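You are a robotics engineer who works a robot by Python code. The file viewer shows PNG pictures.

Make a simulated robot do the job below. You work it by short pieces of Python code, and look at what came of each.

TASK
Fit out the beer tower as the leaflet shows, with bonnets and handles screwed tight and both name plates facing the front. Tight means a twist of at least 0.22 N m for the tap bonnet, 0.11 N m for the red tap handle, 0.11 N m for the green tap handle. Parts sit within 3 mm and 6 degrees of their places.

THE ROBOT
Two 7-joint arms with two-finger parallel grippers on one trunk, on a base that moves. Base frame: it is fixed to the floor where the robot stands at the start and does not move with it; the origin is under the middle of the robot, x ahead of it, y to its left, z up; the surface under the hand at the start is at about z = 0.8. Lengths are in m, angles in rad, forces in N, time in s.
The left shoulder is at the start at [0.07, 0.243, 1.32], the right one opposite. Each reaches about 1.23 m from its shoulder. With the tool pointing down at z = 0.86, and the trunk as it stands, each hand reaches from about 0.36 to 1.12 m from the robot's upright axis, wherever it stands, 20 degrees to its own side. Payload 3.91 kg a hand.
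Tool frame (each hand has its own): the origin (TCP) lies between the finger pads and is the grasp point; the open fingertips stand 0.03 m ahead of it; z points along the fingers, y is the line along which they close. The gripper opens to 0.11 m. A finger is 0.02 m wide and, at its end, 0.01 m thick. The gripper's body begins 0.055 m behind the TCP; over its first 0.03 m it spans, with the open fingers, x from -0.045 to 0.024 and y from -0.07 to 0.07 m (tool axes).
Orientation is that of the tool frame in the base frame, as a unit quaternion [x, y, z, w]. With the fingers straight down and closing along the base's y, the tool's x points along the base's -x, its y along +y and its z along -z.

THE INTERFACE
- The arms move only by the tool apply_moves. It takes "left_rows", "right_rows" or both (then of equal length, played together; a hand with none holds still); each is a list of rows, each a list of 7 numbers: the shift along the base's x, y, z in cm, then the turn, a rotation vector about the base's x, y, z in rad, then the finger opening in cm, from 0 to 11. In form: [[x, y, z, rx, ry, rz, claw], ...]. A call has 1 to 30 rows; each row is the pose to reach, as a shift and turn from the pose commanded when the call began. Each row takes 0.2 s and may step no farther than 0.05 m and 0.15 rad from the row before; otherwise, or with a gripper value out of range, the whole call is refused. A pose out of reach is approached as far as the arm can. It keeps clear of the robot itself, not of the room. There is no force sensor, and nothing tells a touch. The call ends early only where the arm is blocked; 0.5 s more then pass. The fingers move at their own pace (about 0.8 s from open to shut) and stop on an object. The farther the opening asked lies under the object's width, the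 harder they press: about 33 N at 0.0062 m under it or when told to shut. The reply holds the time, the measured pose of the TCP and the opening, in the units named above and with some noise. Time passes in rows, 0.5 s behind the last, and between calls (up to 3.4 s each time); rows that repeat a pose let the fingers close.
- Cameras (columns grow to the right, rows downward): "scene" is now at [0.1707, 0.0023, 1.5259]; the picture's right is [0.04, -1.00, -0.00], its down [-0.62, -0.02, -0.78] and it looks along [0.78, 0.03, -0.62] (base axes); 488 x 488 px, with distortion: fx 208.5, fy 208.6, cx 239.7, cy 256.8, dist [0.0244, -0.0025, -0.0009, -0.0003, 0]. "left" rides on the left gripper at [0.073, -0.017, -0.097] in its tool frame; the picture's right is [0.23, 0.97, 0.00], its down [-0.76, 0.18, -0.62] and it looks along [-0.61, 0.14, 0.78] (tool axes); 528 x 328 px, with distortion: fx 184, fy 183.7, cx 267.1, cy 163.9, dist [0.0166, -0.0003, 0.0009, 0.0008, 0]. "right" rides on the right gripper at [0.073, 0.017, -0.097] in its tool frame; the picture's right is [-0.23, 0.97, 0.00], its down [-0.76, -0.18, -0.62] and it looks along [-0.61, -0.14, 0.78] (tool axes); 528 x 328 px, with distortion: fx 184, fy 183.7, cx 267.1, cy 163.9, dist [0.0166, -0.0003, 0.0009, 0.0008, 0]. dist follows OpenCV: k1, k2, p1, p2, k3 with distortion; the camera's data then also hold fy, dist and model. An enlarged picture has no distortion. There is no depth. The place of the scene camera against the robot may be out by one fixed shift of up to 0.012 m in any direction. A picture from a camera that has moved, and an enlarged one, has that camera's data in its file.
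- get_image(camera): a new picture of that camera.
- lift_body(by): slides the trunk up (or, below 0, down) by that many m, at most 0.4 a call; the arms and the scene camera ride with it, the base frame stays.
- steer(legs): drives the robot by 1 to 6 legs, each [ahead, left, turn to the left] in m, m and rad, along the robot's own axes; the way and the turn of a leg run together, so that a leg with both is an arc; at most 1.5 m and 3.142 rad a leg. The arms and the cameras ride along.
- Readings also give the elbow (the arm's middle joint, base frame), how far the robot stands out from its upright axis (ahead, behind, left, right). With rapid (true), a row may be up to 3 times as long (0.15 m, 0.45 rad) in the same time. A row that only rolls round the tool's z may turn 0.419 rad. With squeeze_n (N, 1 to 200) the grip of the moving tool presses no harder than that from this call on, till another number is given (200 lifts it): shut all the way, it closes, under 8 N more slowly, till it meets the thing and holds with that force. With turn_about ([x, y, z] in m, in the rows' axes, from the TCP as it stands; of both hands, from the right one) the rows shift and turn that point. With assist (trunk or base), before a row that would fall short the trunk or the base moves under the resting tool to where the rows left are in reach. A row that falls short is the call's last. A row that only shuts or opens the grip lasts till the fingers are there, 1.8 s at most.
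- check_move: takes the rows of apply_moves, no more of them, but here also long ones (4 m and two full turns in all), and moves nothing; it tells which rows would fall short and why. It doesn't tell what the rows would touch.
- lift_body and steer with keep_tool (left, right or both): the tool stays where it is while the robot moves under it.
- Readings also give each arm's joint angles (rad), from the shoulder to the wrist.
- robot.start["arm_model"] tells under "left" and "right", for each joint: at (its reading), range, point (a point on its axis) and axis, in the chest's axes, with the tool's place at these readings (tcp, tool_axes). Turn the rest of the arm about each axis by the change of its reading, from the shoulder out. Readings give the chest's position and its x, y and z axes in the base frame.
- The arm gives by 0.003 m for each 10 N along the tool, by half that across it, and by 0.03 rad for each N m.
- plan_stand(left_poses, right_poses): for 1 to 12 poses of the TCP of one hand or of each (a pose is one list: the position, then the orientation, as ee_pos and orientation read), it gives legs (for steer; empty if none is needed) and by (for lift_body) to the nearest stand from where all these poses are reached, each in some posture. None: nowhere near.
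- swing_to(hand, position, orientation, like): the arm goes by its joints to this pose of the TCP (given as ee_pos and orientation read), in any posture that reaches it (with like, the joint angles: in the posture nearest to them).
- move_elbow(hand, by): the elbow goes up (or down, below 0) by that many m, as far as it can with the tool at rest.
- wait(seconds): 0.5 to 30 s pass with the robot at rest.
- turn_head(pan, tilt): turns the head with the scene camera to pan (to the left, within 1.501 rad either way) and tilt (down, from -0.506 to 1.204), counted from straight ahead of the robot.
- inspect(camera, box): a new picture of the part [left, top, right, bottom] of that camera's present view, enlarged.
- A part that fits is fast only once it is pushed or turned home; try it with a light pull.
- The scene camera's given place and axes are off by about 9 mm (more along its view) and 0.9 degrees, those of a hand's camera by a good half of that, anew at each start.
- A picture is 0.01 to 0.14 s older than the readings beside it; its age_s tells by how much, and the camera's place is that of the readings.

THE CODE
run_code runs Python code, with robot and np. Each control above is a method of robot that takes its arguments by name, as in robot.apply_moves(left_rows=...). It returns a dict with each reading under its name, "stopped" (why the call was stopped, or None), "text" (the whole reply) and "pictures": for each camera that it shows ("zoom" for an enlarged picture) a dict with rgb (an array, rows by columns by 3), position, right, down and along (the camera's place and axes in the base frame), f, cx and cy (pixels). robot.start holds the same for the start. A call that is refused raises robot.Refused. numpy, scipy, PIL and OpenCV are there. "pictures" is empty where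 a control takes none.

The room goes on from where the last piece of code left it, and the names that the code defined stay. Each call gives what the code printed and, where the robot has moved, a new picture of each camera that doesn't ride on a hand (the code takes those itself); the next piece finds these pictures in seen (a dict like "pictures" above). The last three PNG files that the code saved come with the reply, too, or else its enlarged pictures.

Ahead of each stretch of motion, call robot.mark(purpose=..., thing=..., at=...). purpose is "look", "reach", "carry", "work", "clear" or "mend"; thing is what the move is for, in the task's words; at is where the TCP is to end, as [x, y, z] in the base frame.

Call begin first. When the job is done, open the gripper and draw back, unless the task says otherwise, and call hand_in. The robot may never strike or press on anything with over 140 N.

Request:
begin()

```text
The code runs in /workdir/runs/start0.
t: 0.0
left_ee_pos: [0.6001, 0.4768, 1.1898]
left_orientation: [0.0, 1.0, 0.0, -0.001]
left_finger_gap: 0.1104
left_joint angles: [2.438, -0.265, 2.395, 2.126, -2.211, -0.827, -1.241]
left_elbow: [0.4314, 0.1245, 1.7068]
right_ee_pos: [0.7355, -0.0842, 1.2544]
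right_orientation: [0.0, 1.0, -0.001, 0.0]
right_finger_gap: 0.1099
right_joint angles: [1.838, 0.641, -1.656, 1.855, -1.353, 1.581, -1.934]
right_elbow: [0.5097, -0.5362, 1.4383]
trunk travel left (down, up): [-0.765, 0.175]
robot x, y, heading: [0.0021, -0.0031, 0.0]
stands out: [0.79, 0.27, 0.546, 0.618]
chest position: [0.0116, -0.0014, 1.3204]
chest axes: [[1.0, 0.0, -0.0097], [0.0, 1.0, 0.001], [0.0097, -0.001, 1.0]]
head pan, tilt: [0.037, 0.661]
at 0 s; pictures: scene
```

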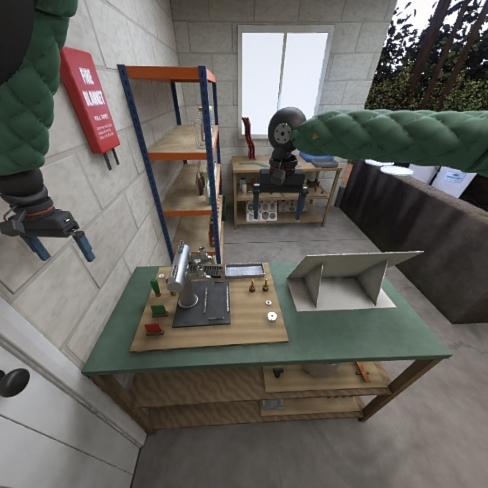

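```python
from PIL import Image
print(robot.start.keys())
print(robot.start['arm_model'])
print({k:v for k,v in robot.start['pictures']['scene'].items() if k!='rgb'})
r=robot.inspect(camera='scene',box=[130,230,300,360])
Image.fromarray(r['pictures']['zoom']['rgb']).save('a.png')
print(r['text'])
print({k:v for k,v in r['pictures']['zoom'].items() if k!='rgb'}, r['pictures']['zoom']['rgb'].shape)
r=robot.inspect(camera='scene',box=[280,230,430,330])
Image.fromarray(r['pictures']['zoom']['rgb']).save('b.png')
```

```text
dict_keys(['stopped', 'text', 't', 'left_ee_pos', 'left_orientation', 'left_finger_gap', 'left_joint angles', 'left_elbow', 'right_ee_pos', 'right_orientation', 'right_finger_gap', 'right_joint angles', 'right_elbow', 'trunk travel left (down, up)', 'robot x, y, heading', 'stands out', 'chest position', 'chest axes', 'head pan, tilt', 'pictures', 'arm_model'])
{'left': {'at': [2.43892, -0.26529, 2.39372, 2.12616, -2.21186, -0.82694, -1.24041], 'range': [[-1.15192, 2.96706], [-0.40143, 2.56563], [-2.56563, 2.56563], [0.03491, 2.51327], [-2.86234, 2.86234], [-2.00713, 2.00713], [-3.00197, 3.00197]], 'point': [[0.0571, 0.1572, 0.0012], [0.0571, 0.2438, 0.0011], [0.1571, 0.2014, 0.1216], [0.4157, 0.1267, 0.3904], [0.4885, 0.2423, 0.2998], [0.5738, 0.4784, 0.0712], [0.5748, 0.4783, 0.0162]], 'axis': [[0.0, -1.0, 0.001], [-0.7694, 0.0006, 0.6388], [-0.6164, 0.2615, -0.7427], [-0.4004, 0.7081, 0.5816], [-0.2512, -0.6952, 0.6735], [0.9457, -0.3244, 0.0178], [-0.0184, 0.0011, 0.9998]], 'slides': [False, False, False, False, False, False, False], 'tcp': [0.5773, 0.4781, -0.1188], 'tool_axes': [[-0.9998, 0.0001, -0.0184], [0.0001, 1.0, -0.0011], [0.0184, -0.0011, -0.9998]]}, 'right': {'at': [1.83783, 0.64071, -1.65562, 1.85598, -1.35315, 1.58074, -1.934], 'range':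 [[-1.15192, 2.96706], [-0.40143, 2.56563], [-2.56563, 2.56563], [0.03491, 2.51327], [-2.86234, 2.86234], [-2.00713, 2.00713], [-3.00197, 3.00197]], 'point': [[0.0571, -0.1546, 0.0015], [0.0571, -0.2412, 0.0016], [0.1822, -0.3382, 0.0372], [0.4963, -0.5347, 0.1233], [0.5867, -0.3984, 0.1344], [0.7072, -0.0811, 0.1396], [0.7083, -0.0811, 0.0846]], 'axis': [[0.0, -1.0, 0.001], [0.2732, -0.0009, -0.9619], [0.7711, -0.5976, 0.2196], [-0.2235, 0.0689, 0.9723], [0.3551, 0.9347, 0.0153], [-0.9346, 0.3553, -0.0179], [0.0187, -0.0013, -0.9998]], 'slides': [False, False, False, False, False, False, False], 'tcp': [0.7108, -0.0813, -0.0503], 'tool_axes': [[-0.9998, 0.0, -0.0187], [0.0001, 1.0, -0.0013], [0.0187, -0.0013, -0.9998]]}}
{'position': array([0.1707, 0.0023, 1.5259]), 'right': array([ 0.0362, -0.9993, -0.0013]), 'down': array([-0.6222, -0.0215, -0.7826]), 'along': array([ 0.782 ,  0.0292, -0.6226]), 'f': 208.5, 'cx': 239.7, 'cy': 256.8, 'fy': 208.6, 'dist': array([ 0.0244, -0.0025, -0.0009, -0.0003,  0.    ]), 'model': 'radial', 'age_s': 0.037}
2.89 times; it has an f, cx and cy of its own
{'position': array([0.1707, 0.0023, 1.5259]), 'right': array([ 0.0362, -0.9993, -0.0013]), 'down': array([-0.6222, -0.0215, -0.7826]), 'along': array([ 0.782 ,  0.0292, -0.6226]), 'f': 601.7, 'cx': 314.2, 'cy': 134.3, 'age_s': 0.037} (488, 488, 3)
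at 0 s; pictures: a.png, b.png
```

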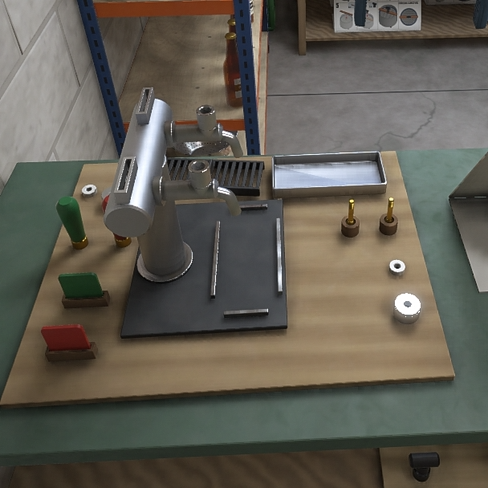

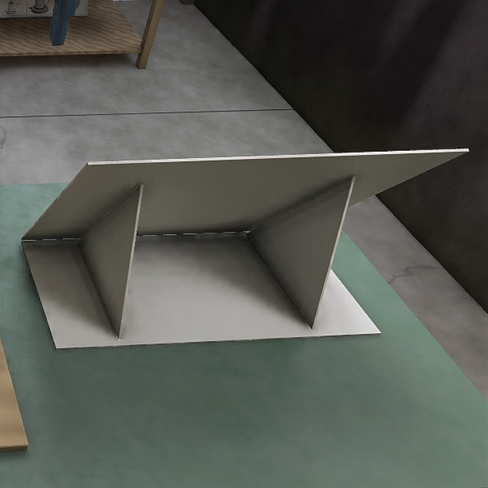

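```python
def save(p,name,scale=1):
    im=Image.fromarray(p['rgb'])
    if scale!=1: im=im.resize((int(im.width*scale),int(im.height*scale)),Image.LANCZOS)
    im.save(name)
def meta(p): return {k:v for k,v in p.items() if k!='rgb'}
rl=robot.get_image(camera='left'); rr=robot.get_image(camera='right')
L0=rl['pictures']['left'];R0=rr['pictures']['right']
save(L0,'a.png',2);save(R0,'b.png',2)
print(meta(L0),meta(R0))
S0=robot.get_image(camera='scene')['pictures']['scene']; save(S0,'c.png',2)
```

```text
{'position': array([0.5291, 0.4572, 1.2858]), 'right': array([-0.2274,  0.9738,  0.0024]), 'down': array([0.7616, 0.1764, 0.6236]), 'along': array([ 0.6068,  0.1436, -0.7818]), 'f': 184.0, 'cx': 267.1, 'cy': 163.9, 'fy': 183.7, 'dist': array([ 0.0166, -0.0003,  0.0009,  0.0008,  0.    ]), 'model': 'radial', 'age_s': 0.013} {'position': array([ 0.6617, -0.0668,  1.3508]), 'right': array([0.2266, 0.974 , 0.0019]), 'down': array([ 0.7625, -0.1786,  0.6219]), 'along': array([ 0.6061, -0.1394, -0.7831]), 'f': 184.0, 'cx': 267.1, 'cy': 163.9, 'fy': 183.7, 'dist': array([ 0.0166, -0.0003,  0.0009,  0.0008,  0.    ]), 'model': 'radial', 'age_s': 0.029}
at 0 s; pictures: a.png, b.png, c.png
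```

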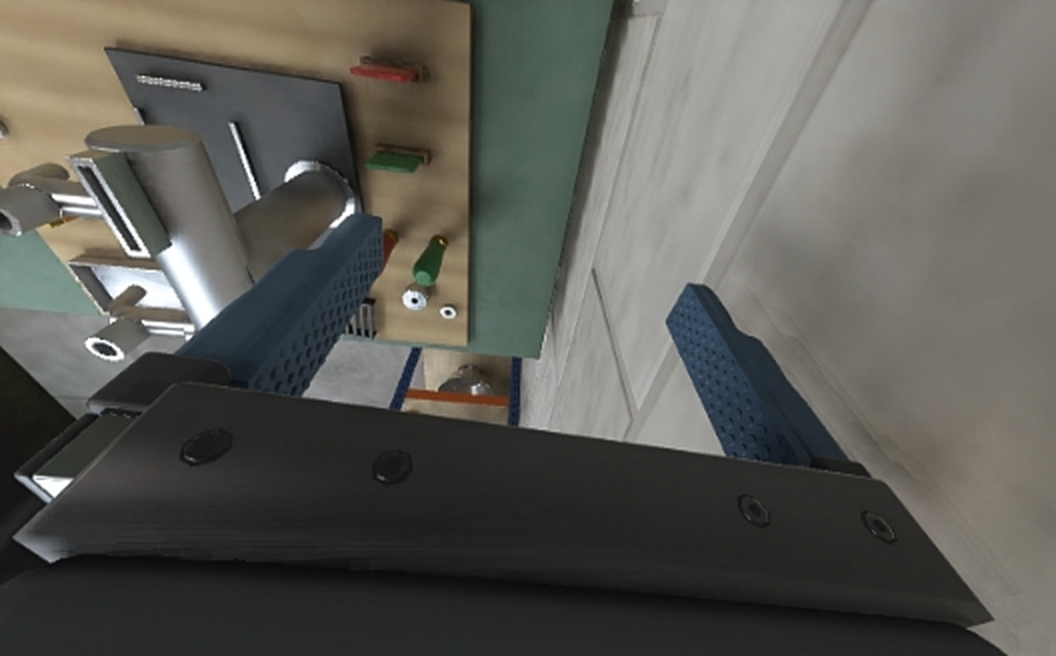

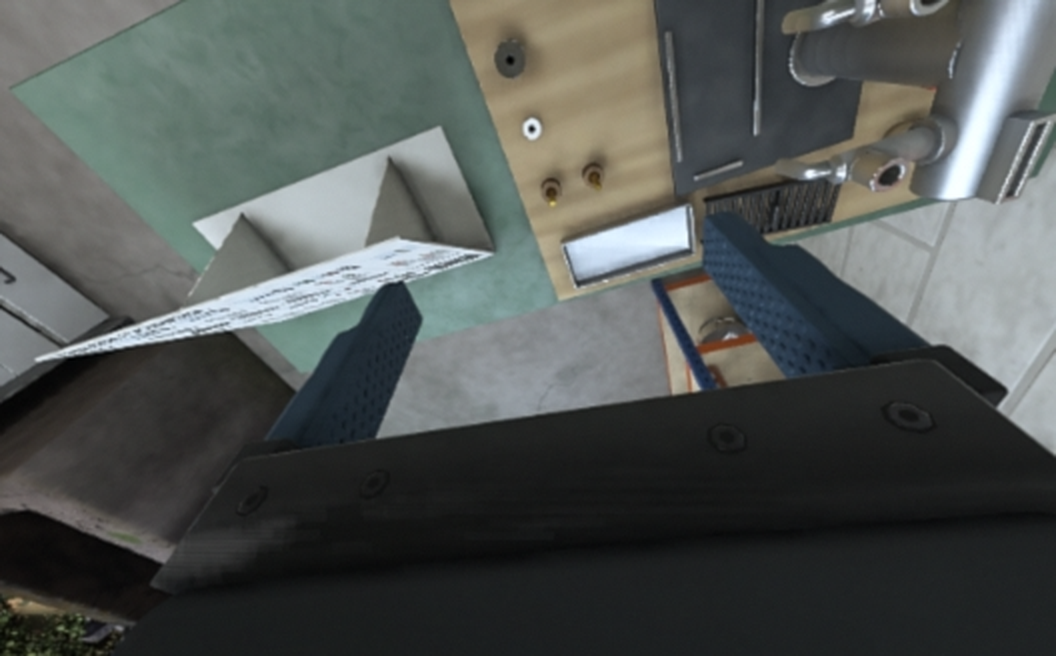

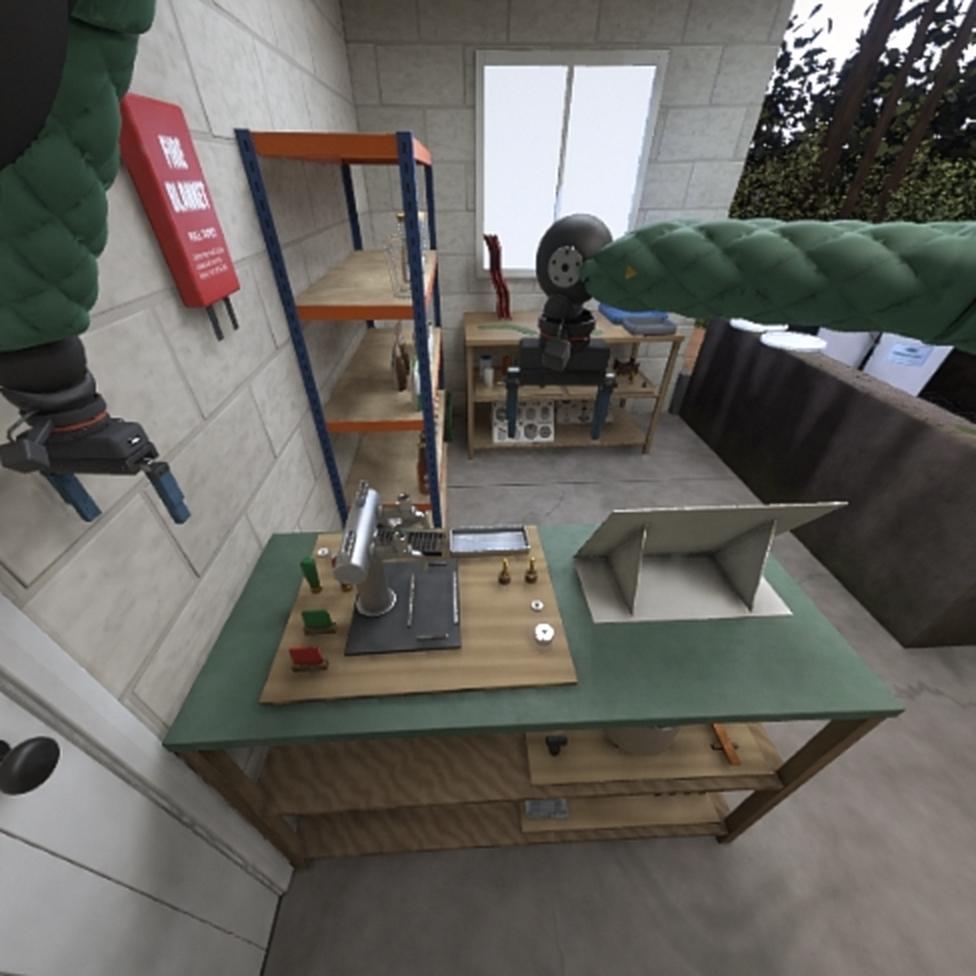

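```python
import cv2
from scipy.spatial.transform import Rotation as Rot
np.set_printoptions(precision=4,suppress=True,linewidth=150)
def ray(p,u,v):
    f=p['f'];fy=p.get('fy',f)
    if 'dist' in p and p.get('dist') is not None:
        K=np.array([[f,0,p['cx']],[0,fy,p['cy']],[0,0,1]])
        x,y=cv2.undistortPoints(np.array([[[u,v]]],float),K,np.array(p['dist'],float))[0,0]
    else: x=(u-p['cx'])/f;y=(v-p['cy'])/fy
    d=x*np.array(p['right'])+y*np.array(p['down'])+np.array(p['along'])
    return np.array(p['position'],float),d/np.linalg.norm(d)
def onz(p,u,v,z):
    o,d=ray(p,u,v); return o+d*(z-o[2])/d[2]
def tri(*obs):
    A=np.zeros((3,3));b=np.zeros(3);rs=[]
    for p,u,v in obs:
        o,d=ray(p,u,v);M=np.eye(3)-np.outer(d,d);A+=M;b+=M@o;rs.append((o,M))
    X=np.linalg.solve(A,b)
    return X,[round(float(np.linalg.norm(M@(X-o))),4) for o,M in rs]
def proj(p,X):
    X=np.atleast_2d(X)-np.array(p['position'])
    c=np.stack([X@np.array(p['right']),X@np.array(p['down']),X@np.array(p['along'])],1)
    x=c[:,0]/c[:,2];y=c[:,1]/c[:,2]
    if 'dist' in p:
        k1,k2,p1,p2,k3=p['dist'];r2=x*x+y*y;s=1+k1*r2+k2*r2*r2+k3*r2**3
        x,y=x*s+2*p1*x*y+p2*(r2+2*x*x),y*s+p1*(r2+2*y*y)+2*p2*x*y
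    return np.stack([x*p['f']+p['cx'],y*p.get('fy',p['f'])+p['cy']],1)
# corners
print('leaflet top left',tri((S0,612/2,511/2),(R0,398/2,237/2)))
print('leaflet top right',tri((S0,847/2,503/2),(R0,37/2,358/2)))
print('leaflet bottom left',tri((S0,577/2,556/2),(R0,493/2,252/2)))
print('base near left',tri((S0,594/2,621/2),(R0,441/2,127/2)))
print('base near right',tri((S0,791/2,614/2),(R0,194/2,222/2)))
print('board far right',tri((S0,537/2,526/2),(R0,558/2,300/2)))
print('nut',tri((S0,544/2,632/2),(R0,510/2,60/2)))
print('washer',tri((S0,537/2,605/2),(R0,532/2,128/2)))
for n,(u,v) in dict(tabNL=(165,745),tabNR=(903,710),tabFL=(273,534),bNL=(262,700),bNR=(577,682)).items(): print(n,onz(S0,u/2,v/2,0.8))
```

```text
leaflet top left (array([ 0.7644, -0.2093,  1.0641]), [0.003, 0.003])
leaflet top right (array([ 0.8091, -0.6425,  1.0578]), [0.002, 0.002])
leaflet bottom left (array([ 0.9138, -0.2009,  0.8076]), [0.0078, 0.0078])
base near left (array([ 0.7272, -0.2132,  0.7998]), [0.0048, 0.0048])
base near right (array([ 0.7686, -0.6416,  0.7899]), [0.0033, 0.0033])
board far right (array([ 1.032 , -0.1142,  0.8031]), [0.0061, 0.0061])
nut (array([ 0.6778, -0.1025,  0.8259]), [0.0042, 0.0042])
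washer (array([ 0.7522, -0.0944,  0.8171]), [0.0045, 0.0045])
tabNL [0.4586 0.5265 0.8   ]
tabNR [ 0.5625 -0.7146  0.8   ]
tabFL [0.9776 0.5738 0.8   ]
bNL [0.5364 0.4035 0.8   ]
bNR [ 0.589  -0.1621  0.8   ]
at 0 s; pictures: none, as the robot has not moved
```

```python
from scipy.spatial.transform import Slerp
DOWN=Rot.from_quat([0,1,0,0])
def Rz(d): return Rot.from_euler('z',d,degrees=True)
def Ry(d): return Rot.from_euler('y',d,degrees=True)
def Rx(d): return Rot.from_euler('x',d,degrees=True)
cmd={h:dict(p=np.array(robot.start[h+'_ee_pos']),R=Rot.from_quat(robot.start[h+'_orientation']),g=11.0) for h in('left','right')}
last=robot.start
AM=robot.start['arm_model']
def fk(h,q,rd=None):
    rd=rd or last
    m=AM[h];T=np.eye(4);pts=[]
    for i in range(7):
        a=np.array(m['axis'][i]);a/=np.linalg.norm(a);p=np.array(m['point'][i])
        pts.append(T[:3,:3]@p+T[:3,3])
        R=Rot.from_rotvec(a*(q[i]-m['at'][i])).as_matrix()
        Ti=np.eye(4);Ti[:3,:3]=R;Ti[:3,3]=p-R@p
        T=T@Ti
    tcp=T[:3,:3]@np.array(m['tcp'])+T[:3,3];Rt=T[:3,:3]@np.array(m['tool_axes']).T
    C=np.array(rd['chest axes']).T;c=np.array(rd['chest position'])
    return C@tcp+c,C@Rt,np.array([C@p+c for p in pts])
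print(fk('right',last['right_joint angles']))
def seg(p0,R0_,g0,p1,R1,g1,dl=0.04,da=0.13,n=None):
    d=np.linalg.norm(p1-p0);a=(R1*R0_.inv()).magnitude()
    n=n or max(1,int(np.ceil(max(d/dl,a/da)-1e-9)))
    rv=(R1*R0_.inv()).as_rotvec()
    return [(p0+(p1-p0)*t,Rot.from_rotvec(rv*t)*R0_,g0+(g1-g0)*t) for t in np.arange(1,n+1)/n]
def torows(h,poses):
    c=cmd[h]
    return [[*map(float,(p-c['p'])*100),*map(float,(R*c['R'].inv()).as_rotvec()),float(np.clip(g,0,11))] for p,R,g in poses]
def path(h,wps,start=None):
    c=cmd[h];cur=start or (c['p'],c['R'],c['g']);out=[]
    for w in wps:
        p=np.array(w['p'],float) if 'p' in w else cur[0]
        out+=seg(*cur,p,w.get('R',cur[1]),w.get('g',cur[2]),w.get('dl',0.04),w.get('da',0.13),w.get('n'))
        cur=out[-1]
    return out
CAM={'left':(np.array([0.073,-0.017,-0.097]),np.array([[0.23,0.97,0],[-0.76,0.18,-0.62],[-0.61,0.14,0.78]])),
     'right':(np.array([0.073,0.017,-0.097]),np.array([[-0.23,0.97,0],[-0.76,-0.18,-0.62],[-0.61,-0.14,0.78]]))}
def camat(h,p,R):
    o,A=CAM[h];return dict(position=p+R.apply(o),right=R.apply(A[0]),down=R.apply(A[1]),along=R.apply(A[2]),f=184,cx=267.1,cy=163.9)
LF=np.array([[0.764,-0.209,1.064],[0.809,-0.642,1.058],[0.955,-0.63,0.80],[0.914,-0.20,0.805]])
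for name,p,R in [('a',[1.04,-0.38,1.22],Ry(15)*Rz(170)*DOWN),('b',[1.04,-0.38,1.22],Ry(15)*Rz(-170)*DOWN),('c',[1.05,-0.30,1.25],Ry(25)*Rz(-110)*DOWN),('d',[1.05,-0.5,1.25],Ry(25)*Rz(110)*DOWN),('e',[1.05,-0.40,1.25],Ry(55)*DOWN)]:
    p=np.array(p)
    print(name,proj(camat('right',p,R),LF).round().tolist())
    rows=torows('right',path('right',[dict(p=p,R=R)]))
    print(len(rows),robot.check_move(right_rows=rows)['text'])
```

```text
(array([ 0.7224, -0.0831,  1.2632]), array([[-1.    ,  0.0014,  0.0088],
       [ 0.0013,  1.    , -0.0005],
       [-0.0088, -0.0005, -1.    ]]), array([[ 0.0687, -0.156 ,  1.3212],
       [ 0.0687, -0.2426,  1.3212],
       [ 0.1941, -0.3397,  1.3555],
       [ 0.509 , -0.5364,  1.4384],
       [ 0.5997, -0.4002,  1.4487],
       [ 0.7207, -0.0831,  1.4531],
       [ 0.7212, -0.083 ,  1.3981]]))
a [[241.0, 194.0], [440.0, 116.0], [373.0, -12.0], [210.0, 91.0]]
23 right hand would fall short: row 7, 8, 9, 10, 11, 12, 13, 14, 15, 16, 17, 18, 19, 20, 21, 22, 23 (row 7: joint 7 at its end (1 is at the shoulder); short by 0.009 m and 0.07 rad; another posture of the arm reaches the last pose; with assist the robot looks for a place from which the rows are in reach)
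b [[202.0, 183.0], [393.0, 161.0], [373.0, 36.0], [198.0, 67.0]]
23 every row is in reach
c [[165.0, 81.0], [291.0, 200.0], [348.0, 131.0], [267.0, -8.0]]
16 right hand would fall short: row 16 (row 16: joint 6 at its end (1 is at the shoulder); short by 0.024 m and 0.122 rad; no clear posture reaches the last pose from here; it does with the base 0.1 m ahead and 0.0 to the left; with assist the robot looks for a place from which the rows are in reach)
d [[316.0, 185.0], [375.0, -27.0], [225.0, -23.0], [240.0, 147.0]]
16 right hand would fall short: row 6, 7, 8, 9, 10, 11, 12, 13, 14, 15, 16 (row 6: joint 7 at its end (1 is at the shoulder); short by 0.005 m and 0.017 rad; no clear posture reaches the last pose from here; it does with the base 0.2 m ahead and 0.0 to the left; with assist the robot looks for a place from which the rows are in reach)
e [[362.0, 31.0], [163.0, 103.0], [222.0, 185.0], [353.0, 148.0]]
12 right hand would fall short: row 9, 10, 11, 12 (row 9: joint 3, 6, 7 at its end (1 is at the shoulder); short by 0.025 m and 0.052 rad; no clear posture reaches the last pose from here; it does with the base 0.2 m ahead and 0.0 to the left and the trunk moved by 0.15; with assist the robot looks for a place from which the rows are in reach)
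at 0 s; pictures: scene
```

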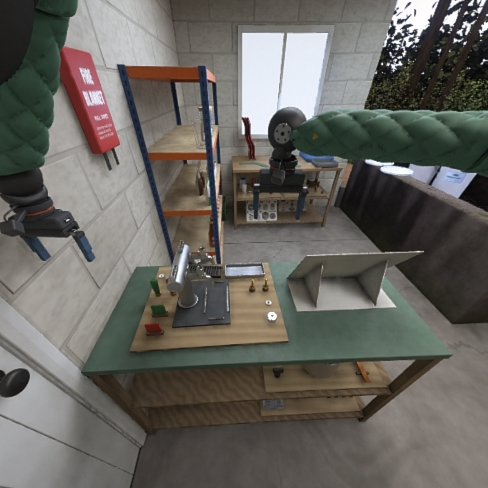

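```python
for name,p,R in [('b',[1.04,-0.40,1.25],Ry(18)*Rz(-170)*DOWN),('b',[1.05,-0.40,1.25],Ry(22)*Rz(-175)*DOWN),('b',[1.02,-0.40,1.25],Ry(15)*Rz(-175)*DOWN),('b',[1.05,-0.40,1.2],Ry(27)*Rz(-175)*DOWN)]:
    p=np.array(p)
    print(name,proj(camat('right',p,R),LF).round().tolist())
    rows=torows('right',path('right',[dict(p=p,R=R)]))
    print(len(rows),robot.check_move(right_rows=rows)['text'])
```

```text
b [[196.0, 166.0], [379.0, 144.0], [363.0, 20.0], [190.0, 51.0]]
23 every row is in reach
b [[206.0, 163.0], [386.0, 128.0], [365.0, -4.0], [189.0, 49.0]]
24 right hand would fall short: row 23, 24 (row 23: joint 6 at its end (1 is at the shoulder); short by 0.009 m and 0.052 rad; no clear posture reaches the last pose from here; it does with the base 0.1 m ahead and 0.0 to the left; with assist the robot looks for a place from which the rows are in reach)
b [[203.0, 173.0], [392.0, 136.0], [363.0, 12.0], [192.0, 61.0]]
24 every row is in reach
b [[202.0, 169.0], [394.0, 135.0], [378.0, -18.0], [178.0, 43.0]]
24 right hand would fall short: row 22, 23, 24 (row 22: joint 6 at its end (1 is at the shoulder); short by 0.004 m and 0.017 rad; no clear posture reaches the last pose from here; it does with the base 0.2 m ahead and 0.0 to the left; with assist the robot looks for a place from which the rows are in reach)
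at 0 s; pictures: scene
```

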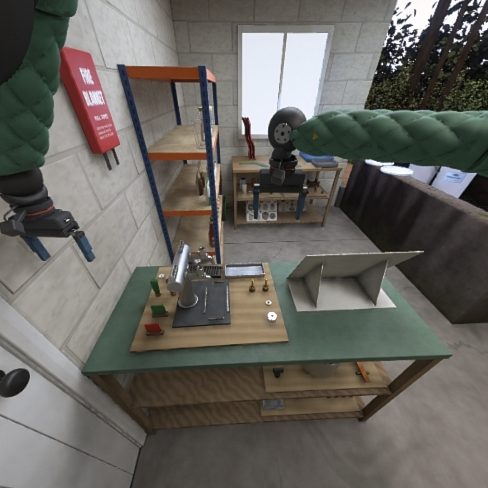

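```python
def zoom(cam,box,name=None,scale=1):
    r=robot.inspect(camera=cam,box=[int(b) for b in box]);p=r['pictures']['zoom']
    if name: save(p,name,scale)
    return p
ZR1=zoom('right',[230,10,330,110],'a.png',2)
ZR2=zoom('right',[270,70,440,150],'b.png',2)
ZR3=zoom('right',[370,0,528,110],'c.png',2)
for z in (ZR1,ZR2,ZR3): print(z['rgb'].shape,meta(z))
```

```text
(328, 528, 3) {'position': array([ 0.6617, -0.0668,  1.3508]), 'right': array([0.2266, 0.974 , 0.0019]), 'down': array([ 0.7625, -0.1786,  0.6219]), 'along': array([ 0.6061, -0.1394, -0.7831]), 'f': 611.0, 'cx': 221.3, 'cy': 506.9, 'age_s': 0.029}
(328, 528, 3) {'position': array([ 0.6617, -0.0668,  1.3508]), 'right': array([0.2266, 0.974 , 0.0019]), 'down': array([ 0.7625, -0.1786,  0.6219]), 'along': array([ 0.6061, -0.1394, -0.7831]), 'f': 580.7, 'cx': -9.2, 'cy': 334.0, 'age_s': 0.029}
(328, 528, 3) {'position': array([ 0.6617, -0.0668,  1.3508]), 'right': array([0.2266, 0.974 , 0.0019]), 'down': array([ 0.7625, -0.1786,  0.6219]), 'along': array([ 0.6061, -0.1394, -0.7831]), 'f': 554.2, 'cx': -260.6, 'cy': 486.7, 'age_s': 0.029}
at 0 s; pictures: a.png, b.png, c.png
```

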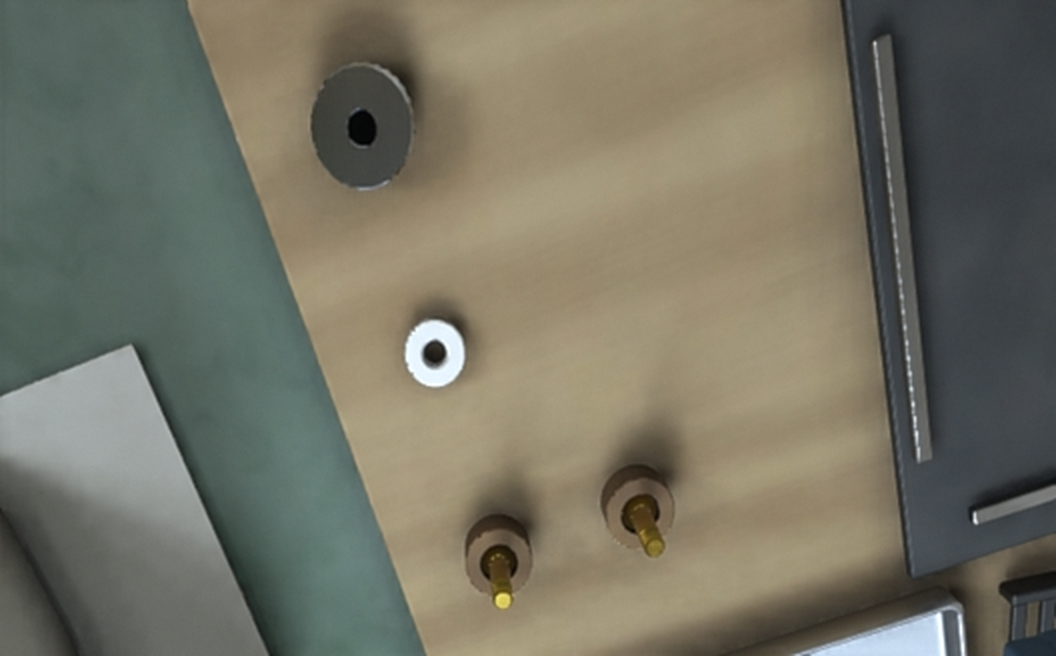

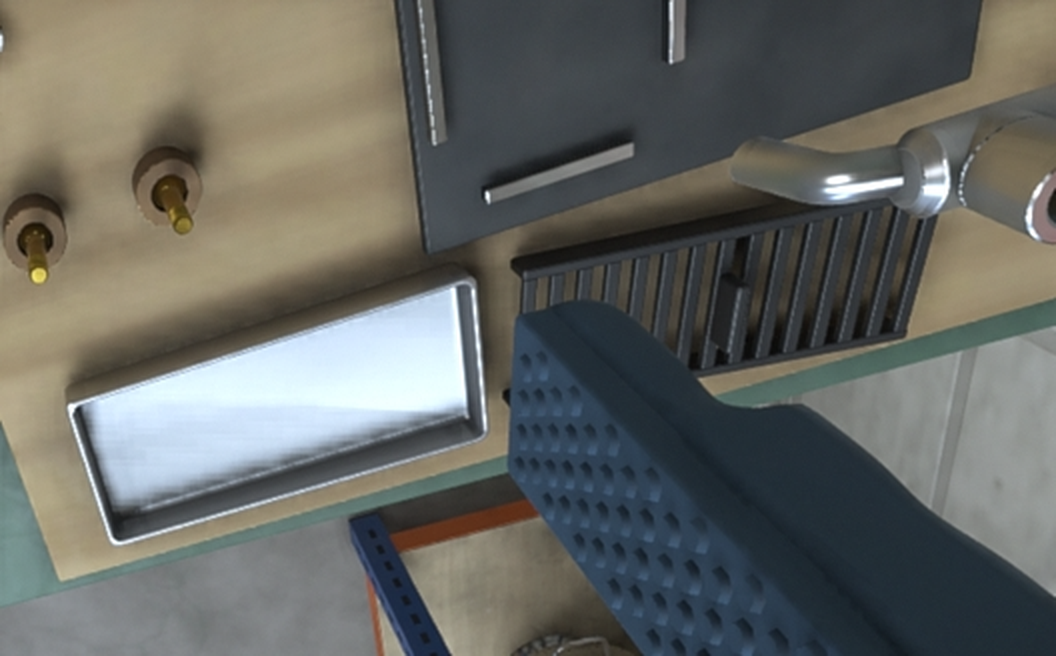

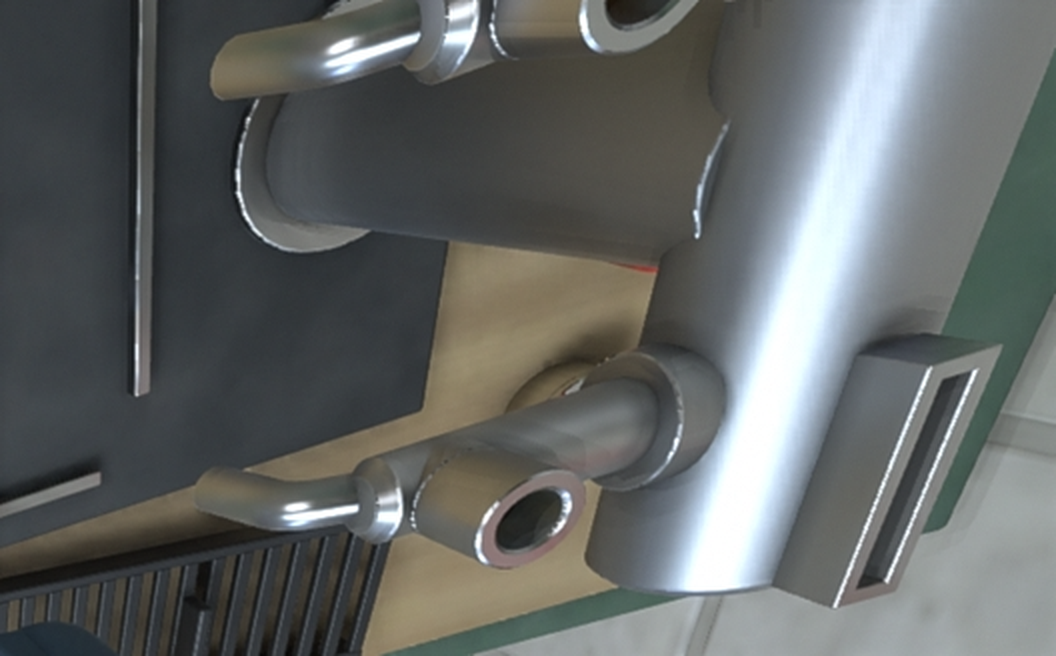

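```python
ZS1=zoom('scene',[140,238,222,320],'a.png',2)
ZS2=zoom('scene',[210,250,292,332],'b.png',2)
ZS3=zoom('scene',[128,272,210,354],'c.png',2)
for z in (ZS1,ZS2,ZS3): print(z['rgb'].shape,meta(z))
```

```text
(488, 488, 3) {'position': array([0.1707, 0.0023, 1.5259]), 'right': array([ 0.0362, -0.9993, -0.0013]), 'down': array([-0.6222, -0.0215, -0.7826]), 'along': array([ 0.782 ,  0.0292, -0.6226]), 'f': 1243.0, 'cx': 591.8, 'cy': 111.9, 'age_s': 0.037}
(488, 488, 3) {'position': array([0.1707, 0.0023, 1.5259]), 'right': array([ 0.0362, -0.9993, -0.0013]), 'down': array([-0.6222, -0.0215, -0.7826]), 'along': array([ 0.782 ,  0.0292, -0.6226]), 'f': 1241.8, 'cx': 176.7, 'cy': 40.9, 'age_s': 0.037}
(488, 488, 3) {'position': array([0.1707, 0.0023, 1.5259]), 'right': array([ 0.0362, -0.9993, -0.0013]), 'down': array([-0.6222, -0.0215, -0.7826]), 'along': array([ 0.782 ,  0.0292, -0.6226]), 'f': 1248.0, 'cx': 664.2, 'cy': -91.0, 'age_s': 0.037}
at 0 s; pictures: a.png, b.png, c.png
```

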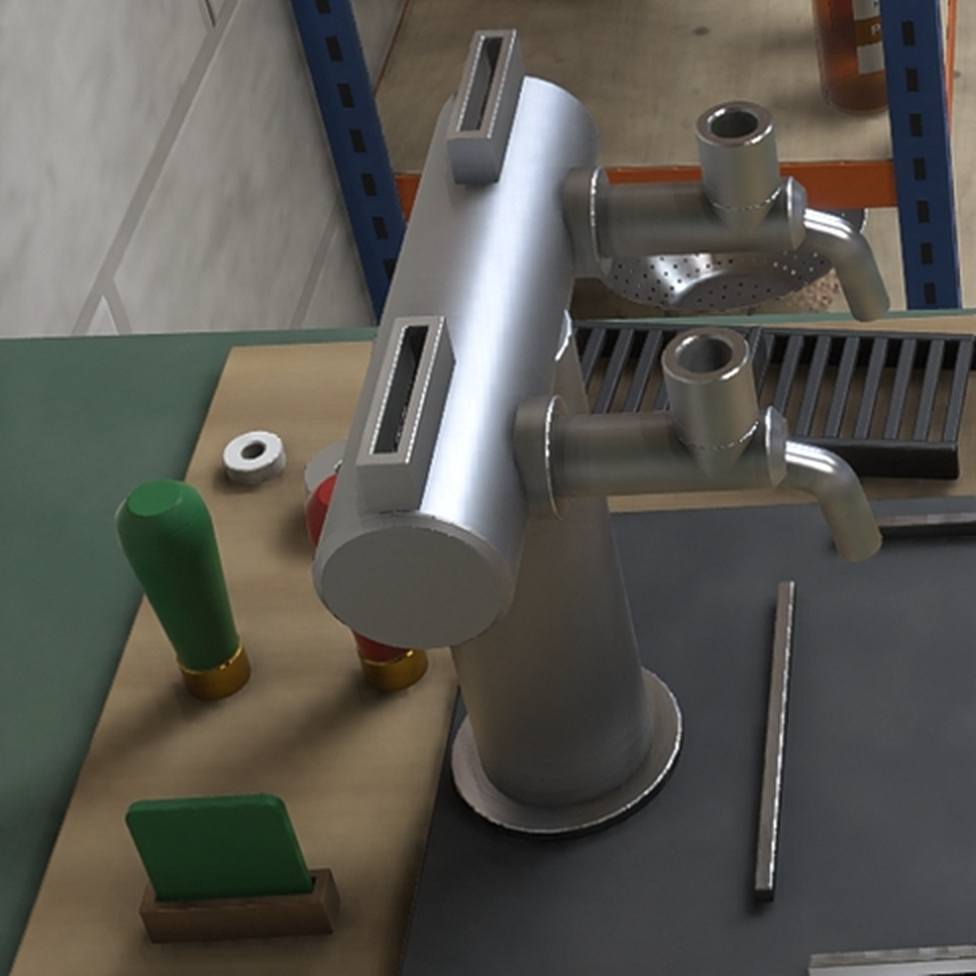

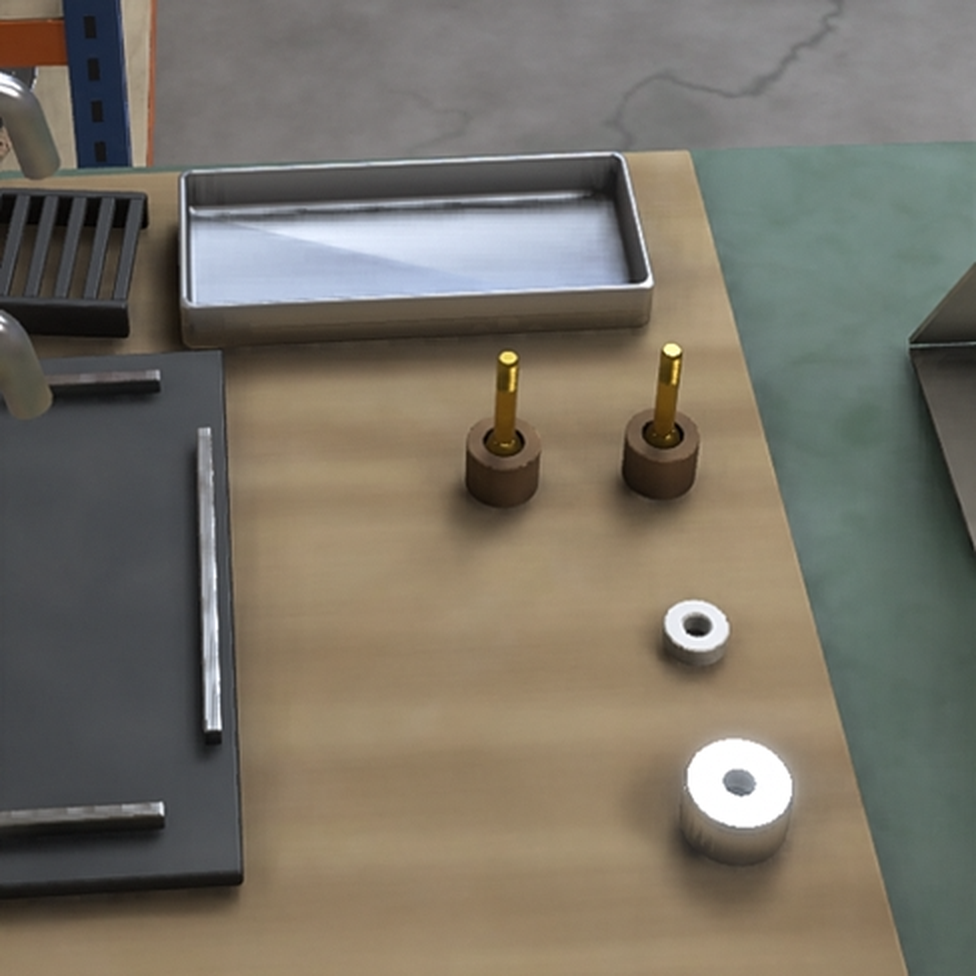

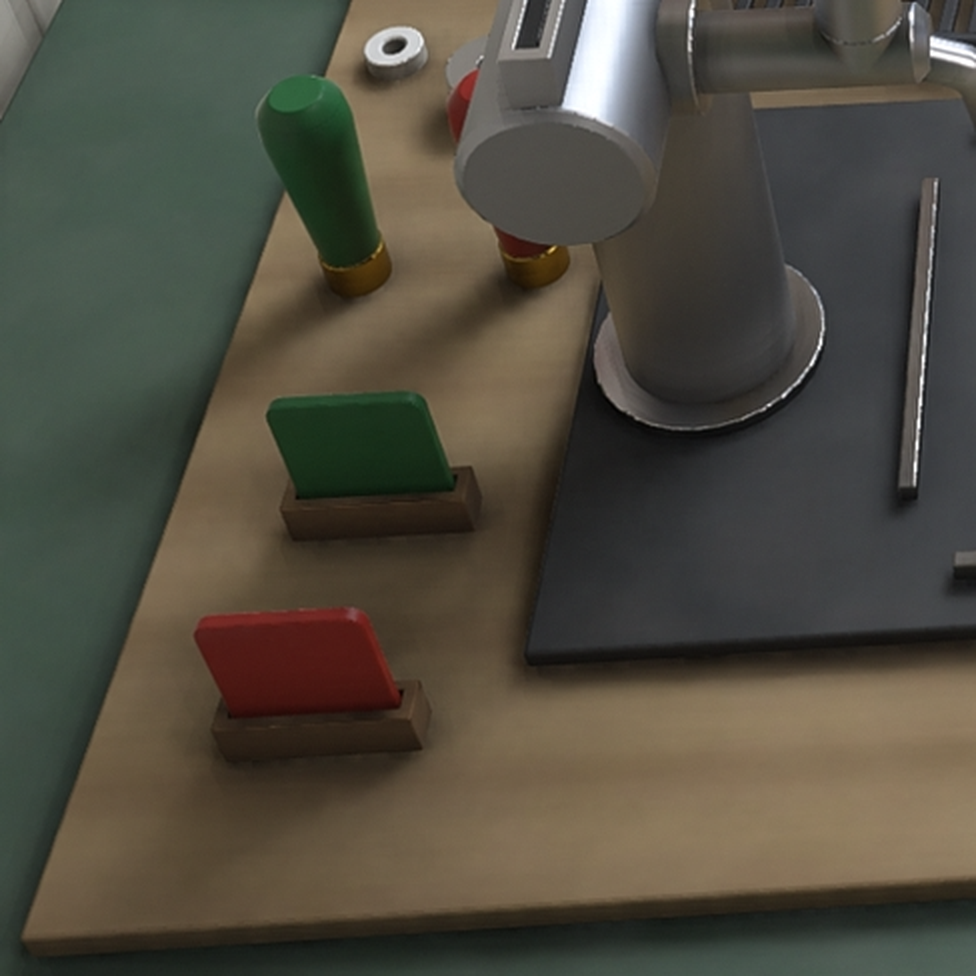

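```python
ZL1=zoom('left',[160,20,250,110],'a.png',2)
ZL2=zoom('left',[160,100,250,180],'b.png',2)
ZL3=zoom('left',[0,50,130,200],'c.png',2)
for z in (ZL1,ZL2,ZL3): print(z['rgb'].shape,meta(z))
```

```text
(328, 528, 3) {'position': array([0.5291, 0.4572, 1.2858]), 'right': array([-0.2274,  0.9738,  0.0024]), 'down': array([0.7616, 0.1764, 0.6236]), 'along': array([ 0.6068,  0.1436, -0.7818]), 'f': 676.5, 'cx': 491.2, 'cy': 525.8, 'age_s': 0.013}
(328, 528, 3) {'position': array([0.5291, 0.4572, 1.2858]), 'right': array([-0.2274,  0.9738,  0.0024]), 'down': array([0.7616, 0.1764, 0.6236]), 'along': array([ 0.6068,  0.1436, -0.7818]), 'f': 754.7, 'cx': 517.7, 'cy': 262.1, 'age_s': 0.013}
(328, 528, 3) {'position': array([0.5291, 0.4572, 1.2858]), 'right': array([-0.2274,  0.9738,  0.0024]), 'down': array([0.7616, 0.1764, 0.6236]), 'along': array([ 0.6068,  0.1436, -0.7818]), 'f': 406.8, 'cx': 578.7, 'cy': 249.3, 'age_s': 0.013}
at 0 s; pictures: a.png, b.png, c.png
```

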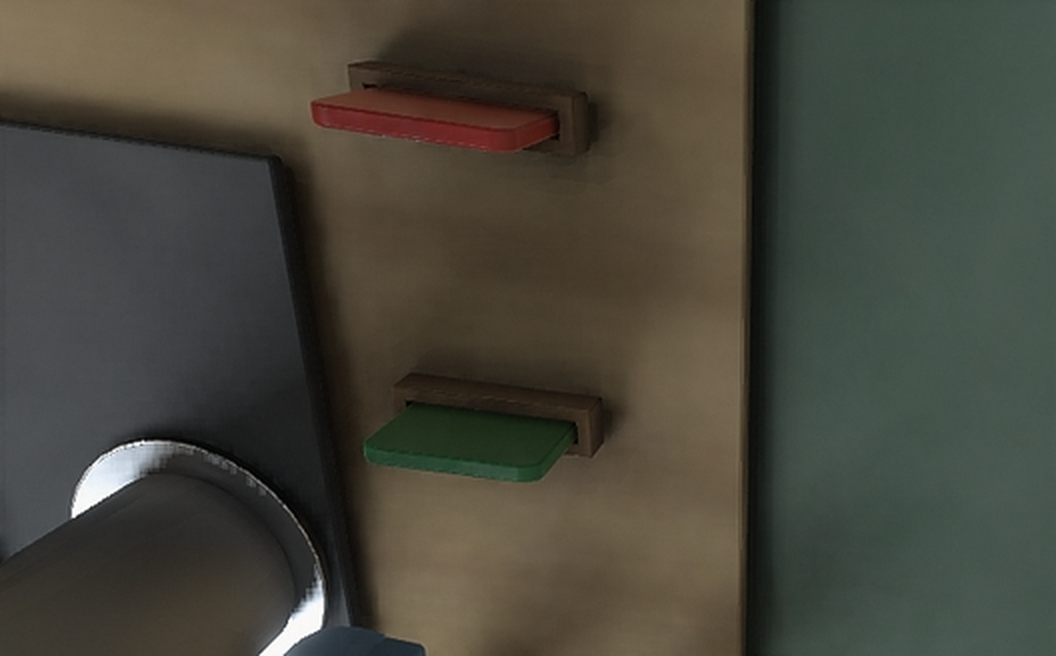

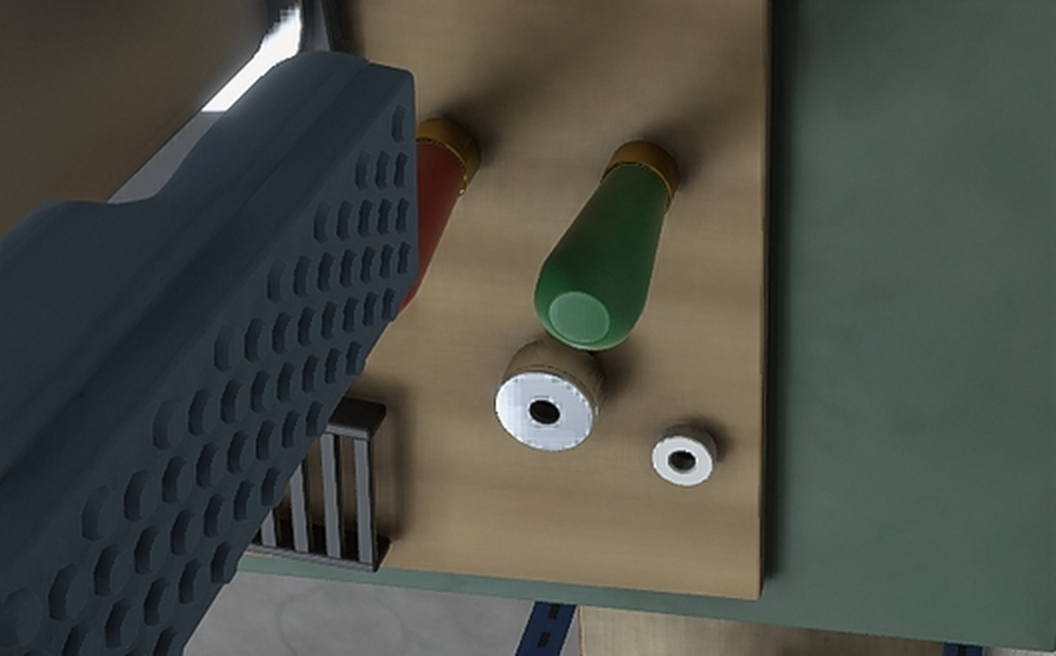

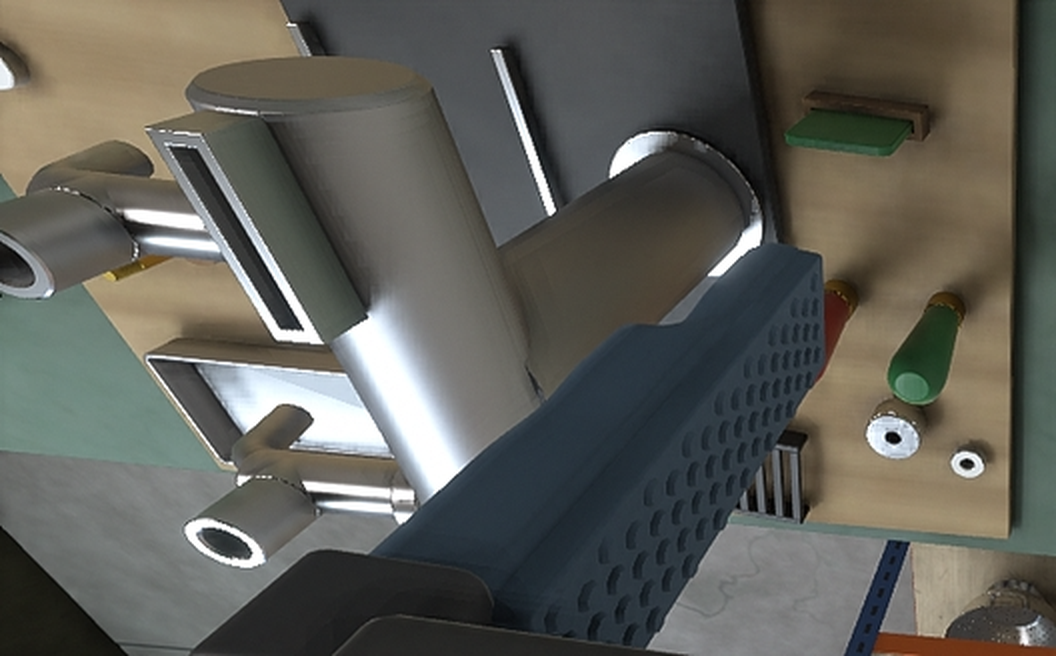

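```python
def meas(h,r=None):
    r=r or last
    return np.array(r[h+'_ee_pos']),Rot.from_quat(r[h+'_orientation'])
def status(h,r=None):
    r=r or last
    p,R=meas(h,r);c=cmd[h]
    print(f"t={r['t']} {h} p={p} err_mm={(p-c['p'])*1000} rerr_deg={np.degrees((R*c['R'].inv()).as_rotvec()).round(2)} gap={r[h+'_finger_gap']} q={r[h+'_joint angles']} stopped={r['stopped']}")
def play(left=None,right=None,quiet=False,**kw):
    global last
    P={k:list(v) for k,v in dict(left=left,right=right).items() if v}
    n=max(len(v) for v in P.values())
    for k in P: P[k]+= [P[k][-1]]*(n-len(P[k]))
    nch=int(np.ceil(n/30));sz=int(np.ceil(n/nch))
    for i in range(0,n,sz):
        args={k+'_rows':torows(k,v[i:i+sz]) for k,v in P.items()}
        r=robot.apply_moves(**args,**kw);last=r
        for k,v in P.items():
            p,R,g=v[i:i+sz][-1];cmd[k]=dict(p=p.copy(),R=R,g=g)
        if r['stopped'] or 'short' in r['text']:
            print('!!',r['text']);break
    if not quiet:
        for k in P: status(k)
    return r
p=np.array([1.04,-0.40,1.25]);R=Ry(18)*Rz(-170)*DOWN
robot.mark(purpose='look',thing='leaflet',at=p.tolist())
r=play(right=path('right',[dict(p=p,R=R,da=0.145)]))
print(r['text'])
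RL=robot.get_image(camera='right')['pictures']['right'];save(RL,'a.png',2)
```

```text
t=4.8 right p=[ 1.0375 -0.3986  1.248 ] err_mm=[-2.5  1.4 -2. ] rerr_deg=[0.22 0.27 0.54] gap=0.1099 q=[1.759, 0.353, -1.908, 0.443, -1.23, 1.925, -0.112] stopped=None
t: 4.8
left_ee_pos: [0.6002, 0.4765, 1.1897]
left_orientation: [0.0, 1.0, 0.001, -0.001]
left_finger_gap: 0.1104
left_joint angles: [2.44, -0.265, 2.395, 2.131, -2.21, -0.822, -1.244]
left_elbow: [0.432, 0.1212, 1.7079]
right_ee_pos: [1.0375, -0.3986, 1.248]
right_orientation: [0.983, 0.091, -0.158, -0.015]
right_finger_gap: 0.1099
right_joint angles: [1.759, 0.353, -1.908, 0.443, -1.23, 1.925, -0.112]
right_elbow: [0.585, -0.3962, 1.4082]
right joints allow a turn about the tool's z of: [3.316, -2.793]
trunk travel left (down, up): [-0.765, 0.175]
robot x, y, heading: [0.0021, -0.0031, 0.0]
stands out: [1.171, 0.27, 0.546, 0.491]
chest position: [0.0147, -0.0005, 1.3212]
chest axes: [[0.9999, -0.0001, -0.0114], [0.0001, 1.0, 0.001], [0.0114, -0.001, 0.9999]]
head pan, tilt: [0.037, 0.661]
at 5 s; pictures: scene, a.png
```

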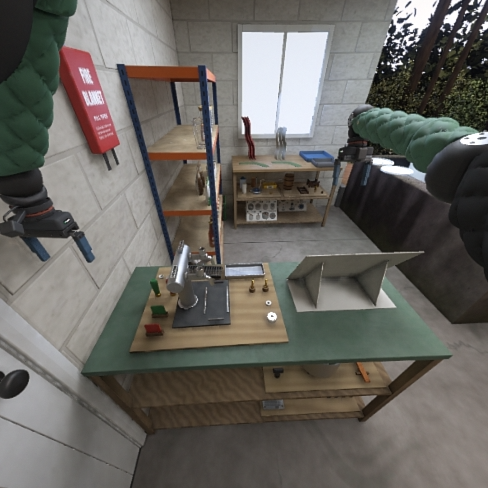

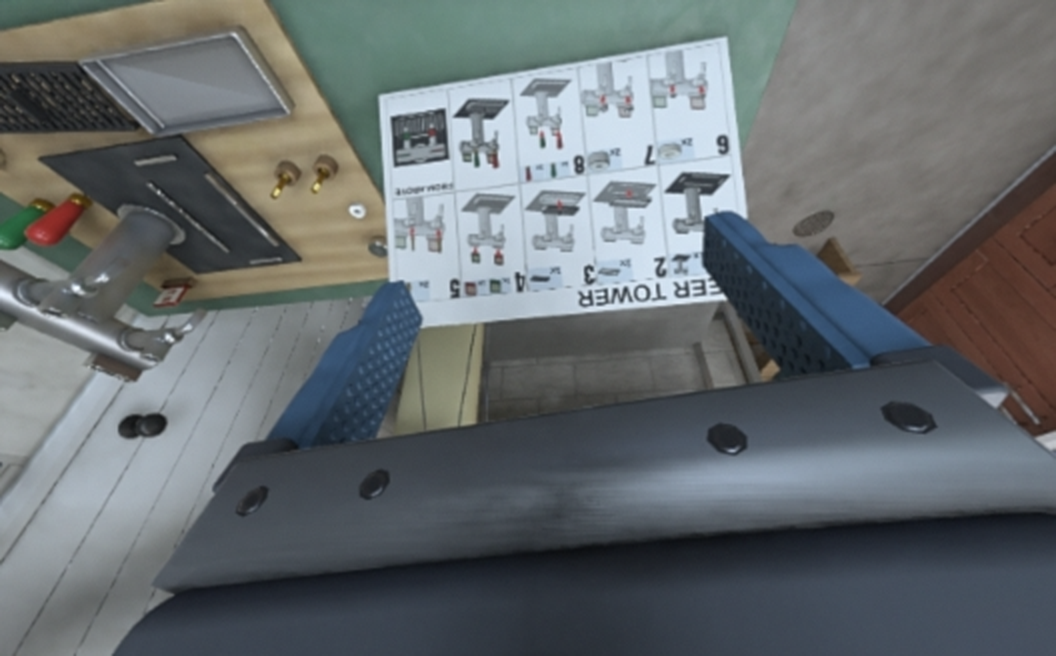

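```python
def zflip(cam,box,name,scale=2):
    p=zoom(cam,box);im=Image.fromarray(p['rgb']).rotate(180);im.resize((int(im.width*scale),int(im.height*scale)),Image.LANCZOS).save(name);return p
Za=zflip('right',[288,85,376,150],'a.png',2.5)
Zb=zflip('right',[222,90,310,152],'b.png',2.5)
Zc=zflip('right',[185,92,273,155],'c.png',2.5)
```

```text
at 5 s; pictures: a.png, b.png, c.png
```

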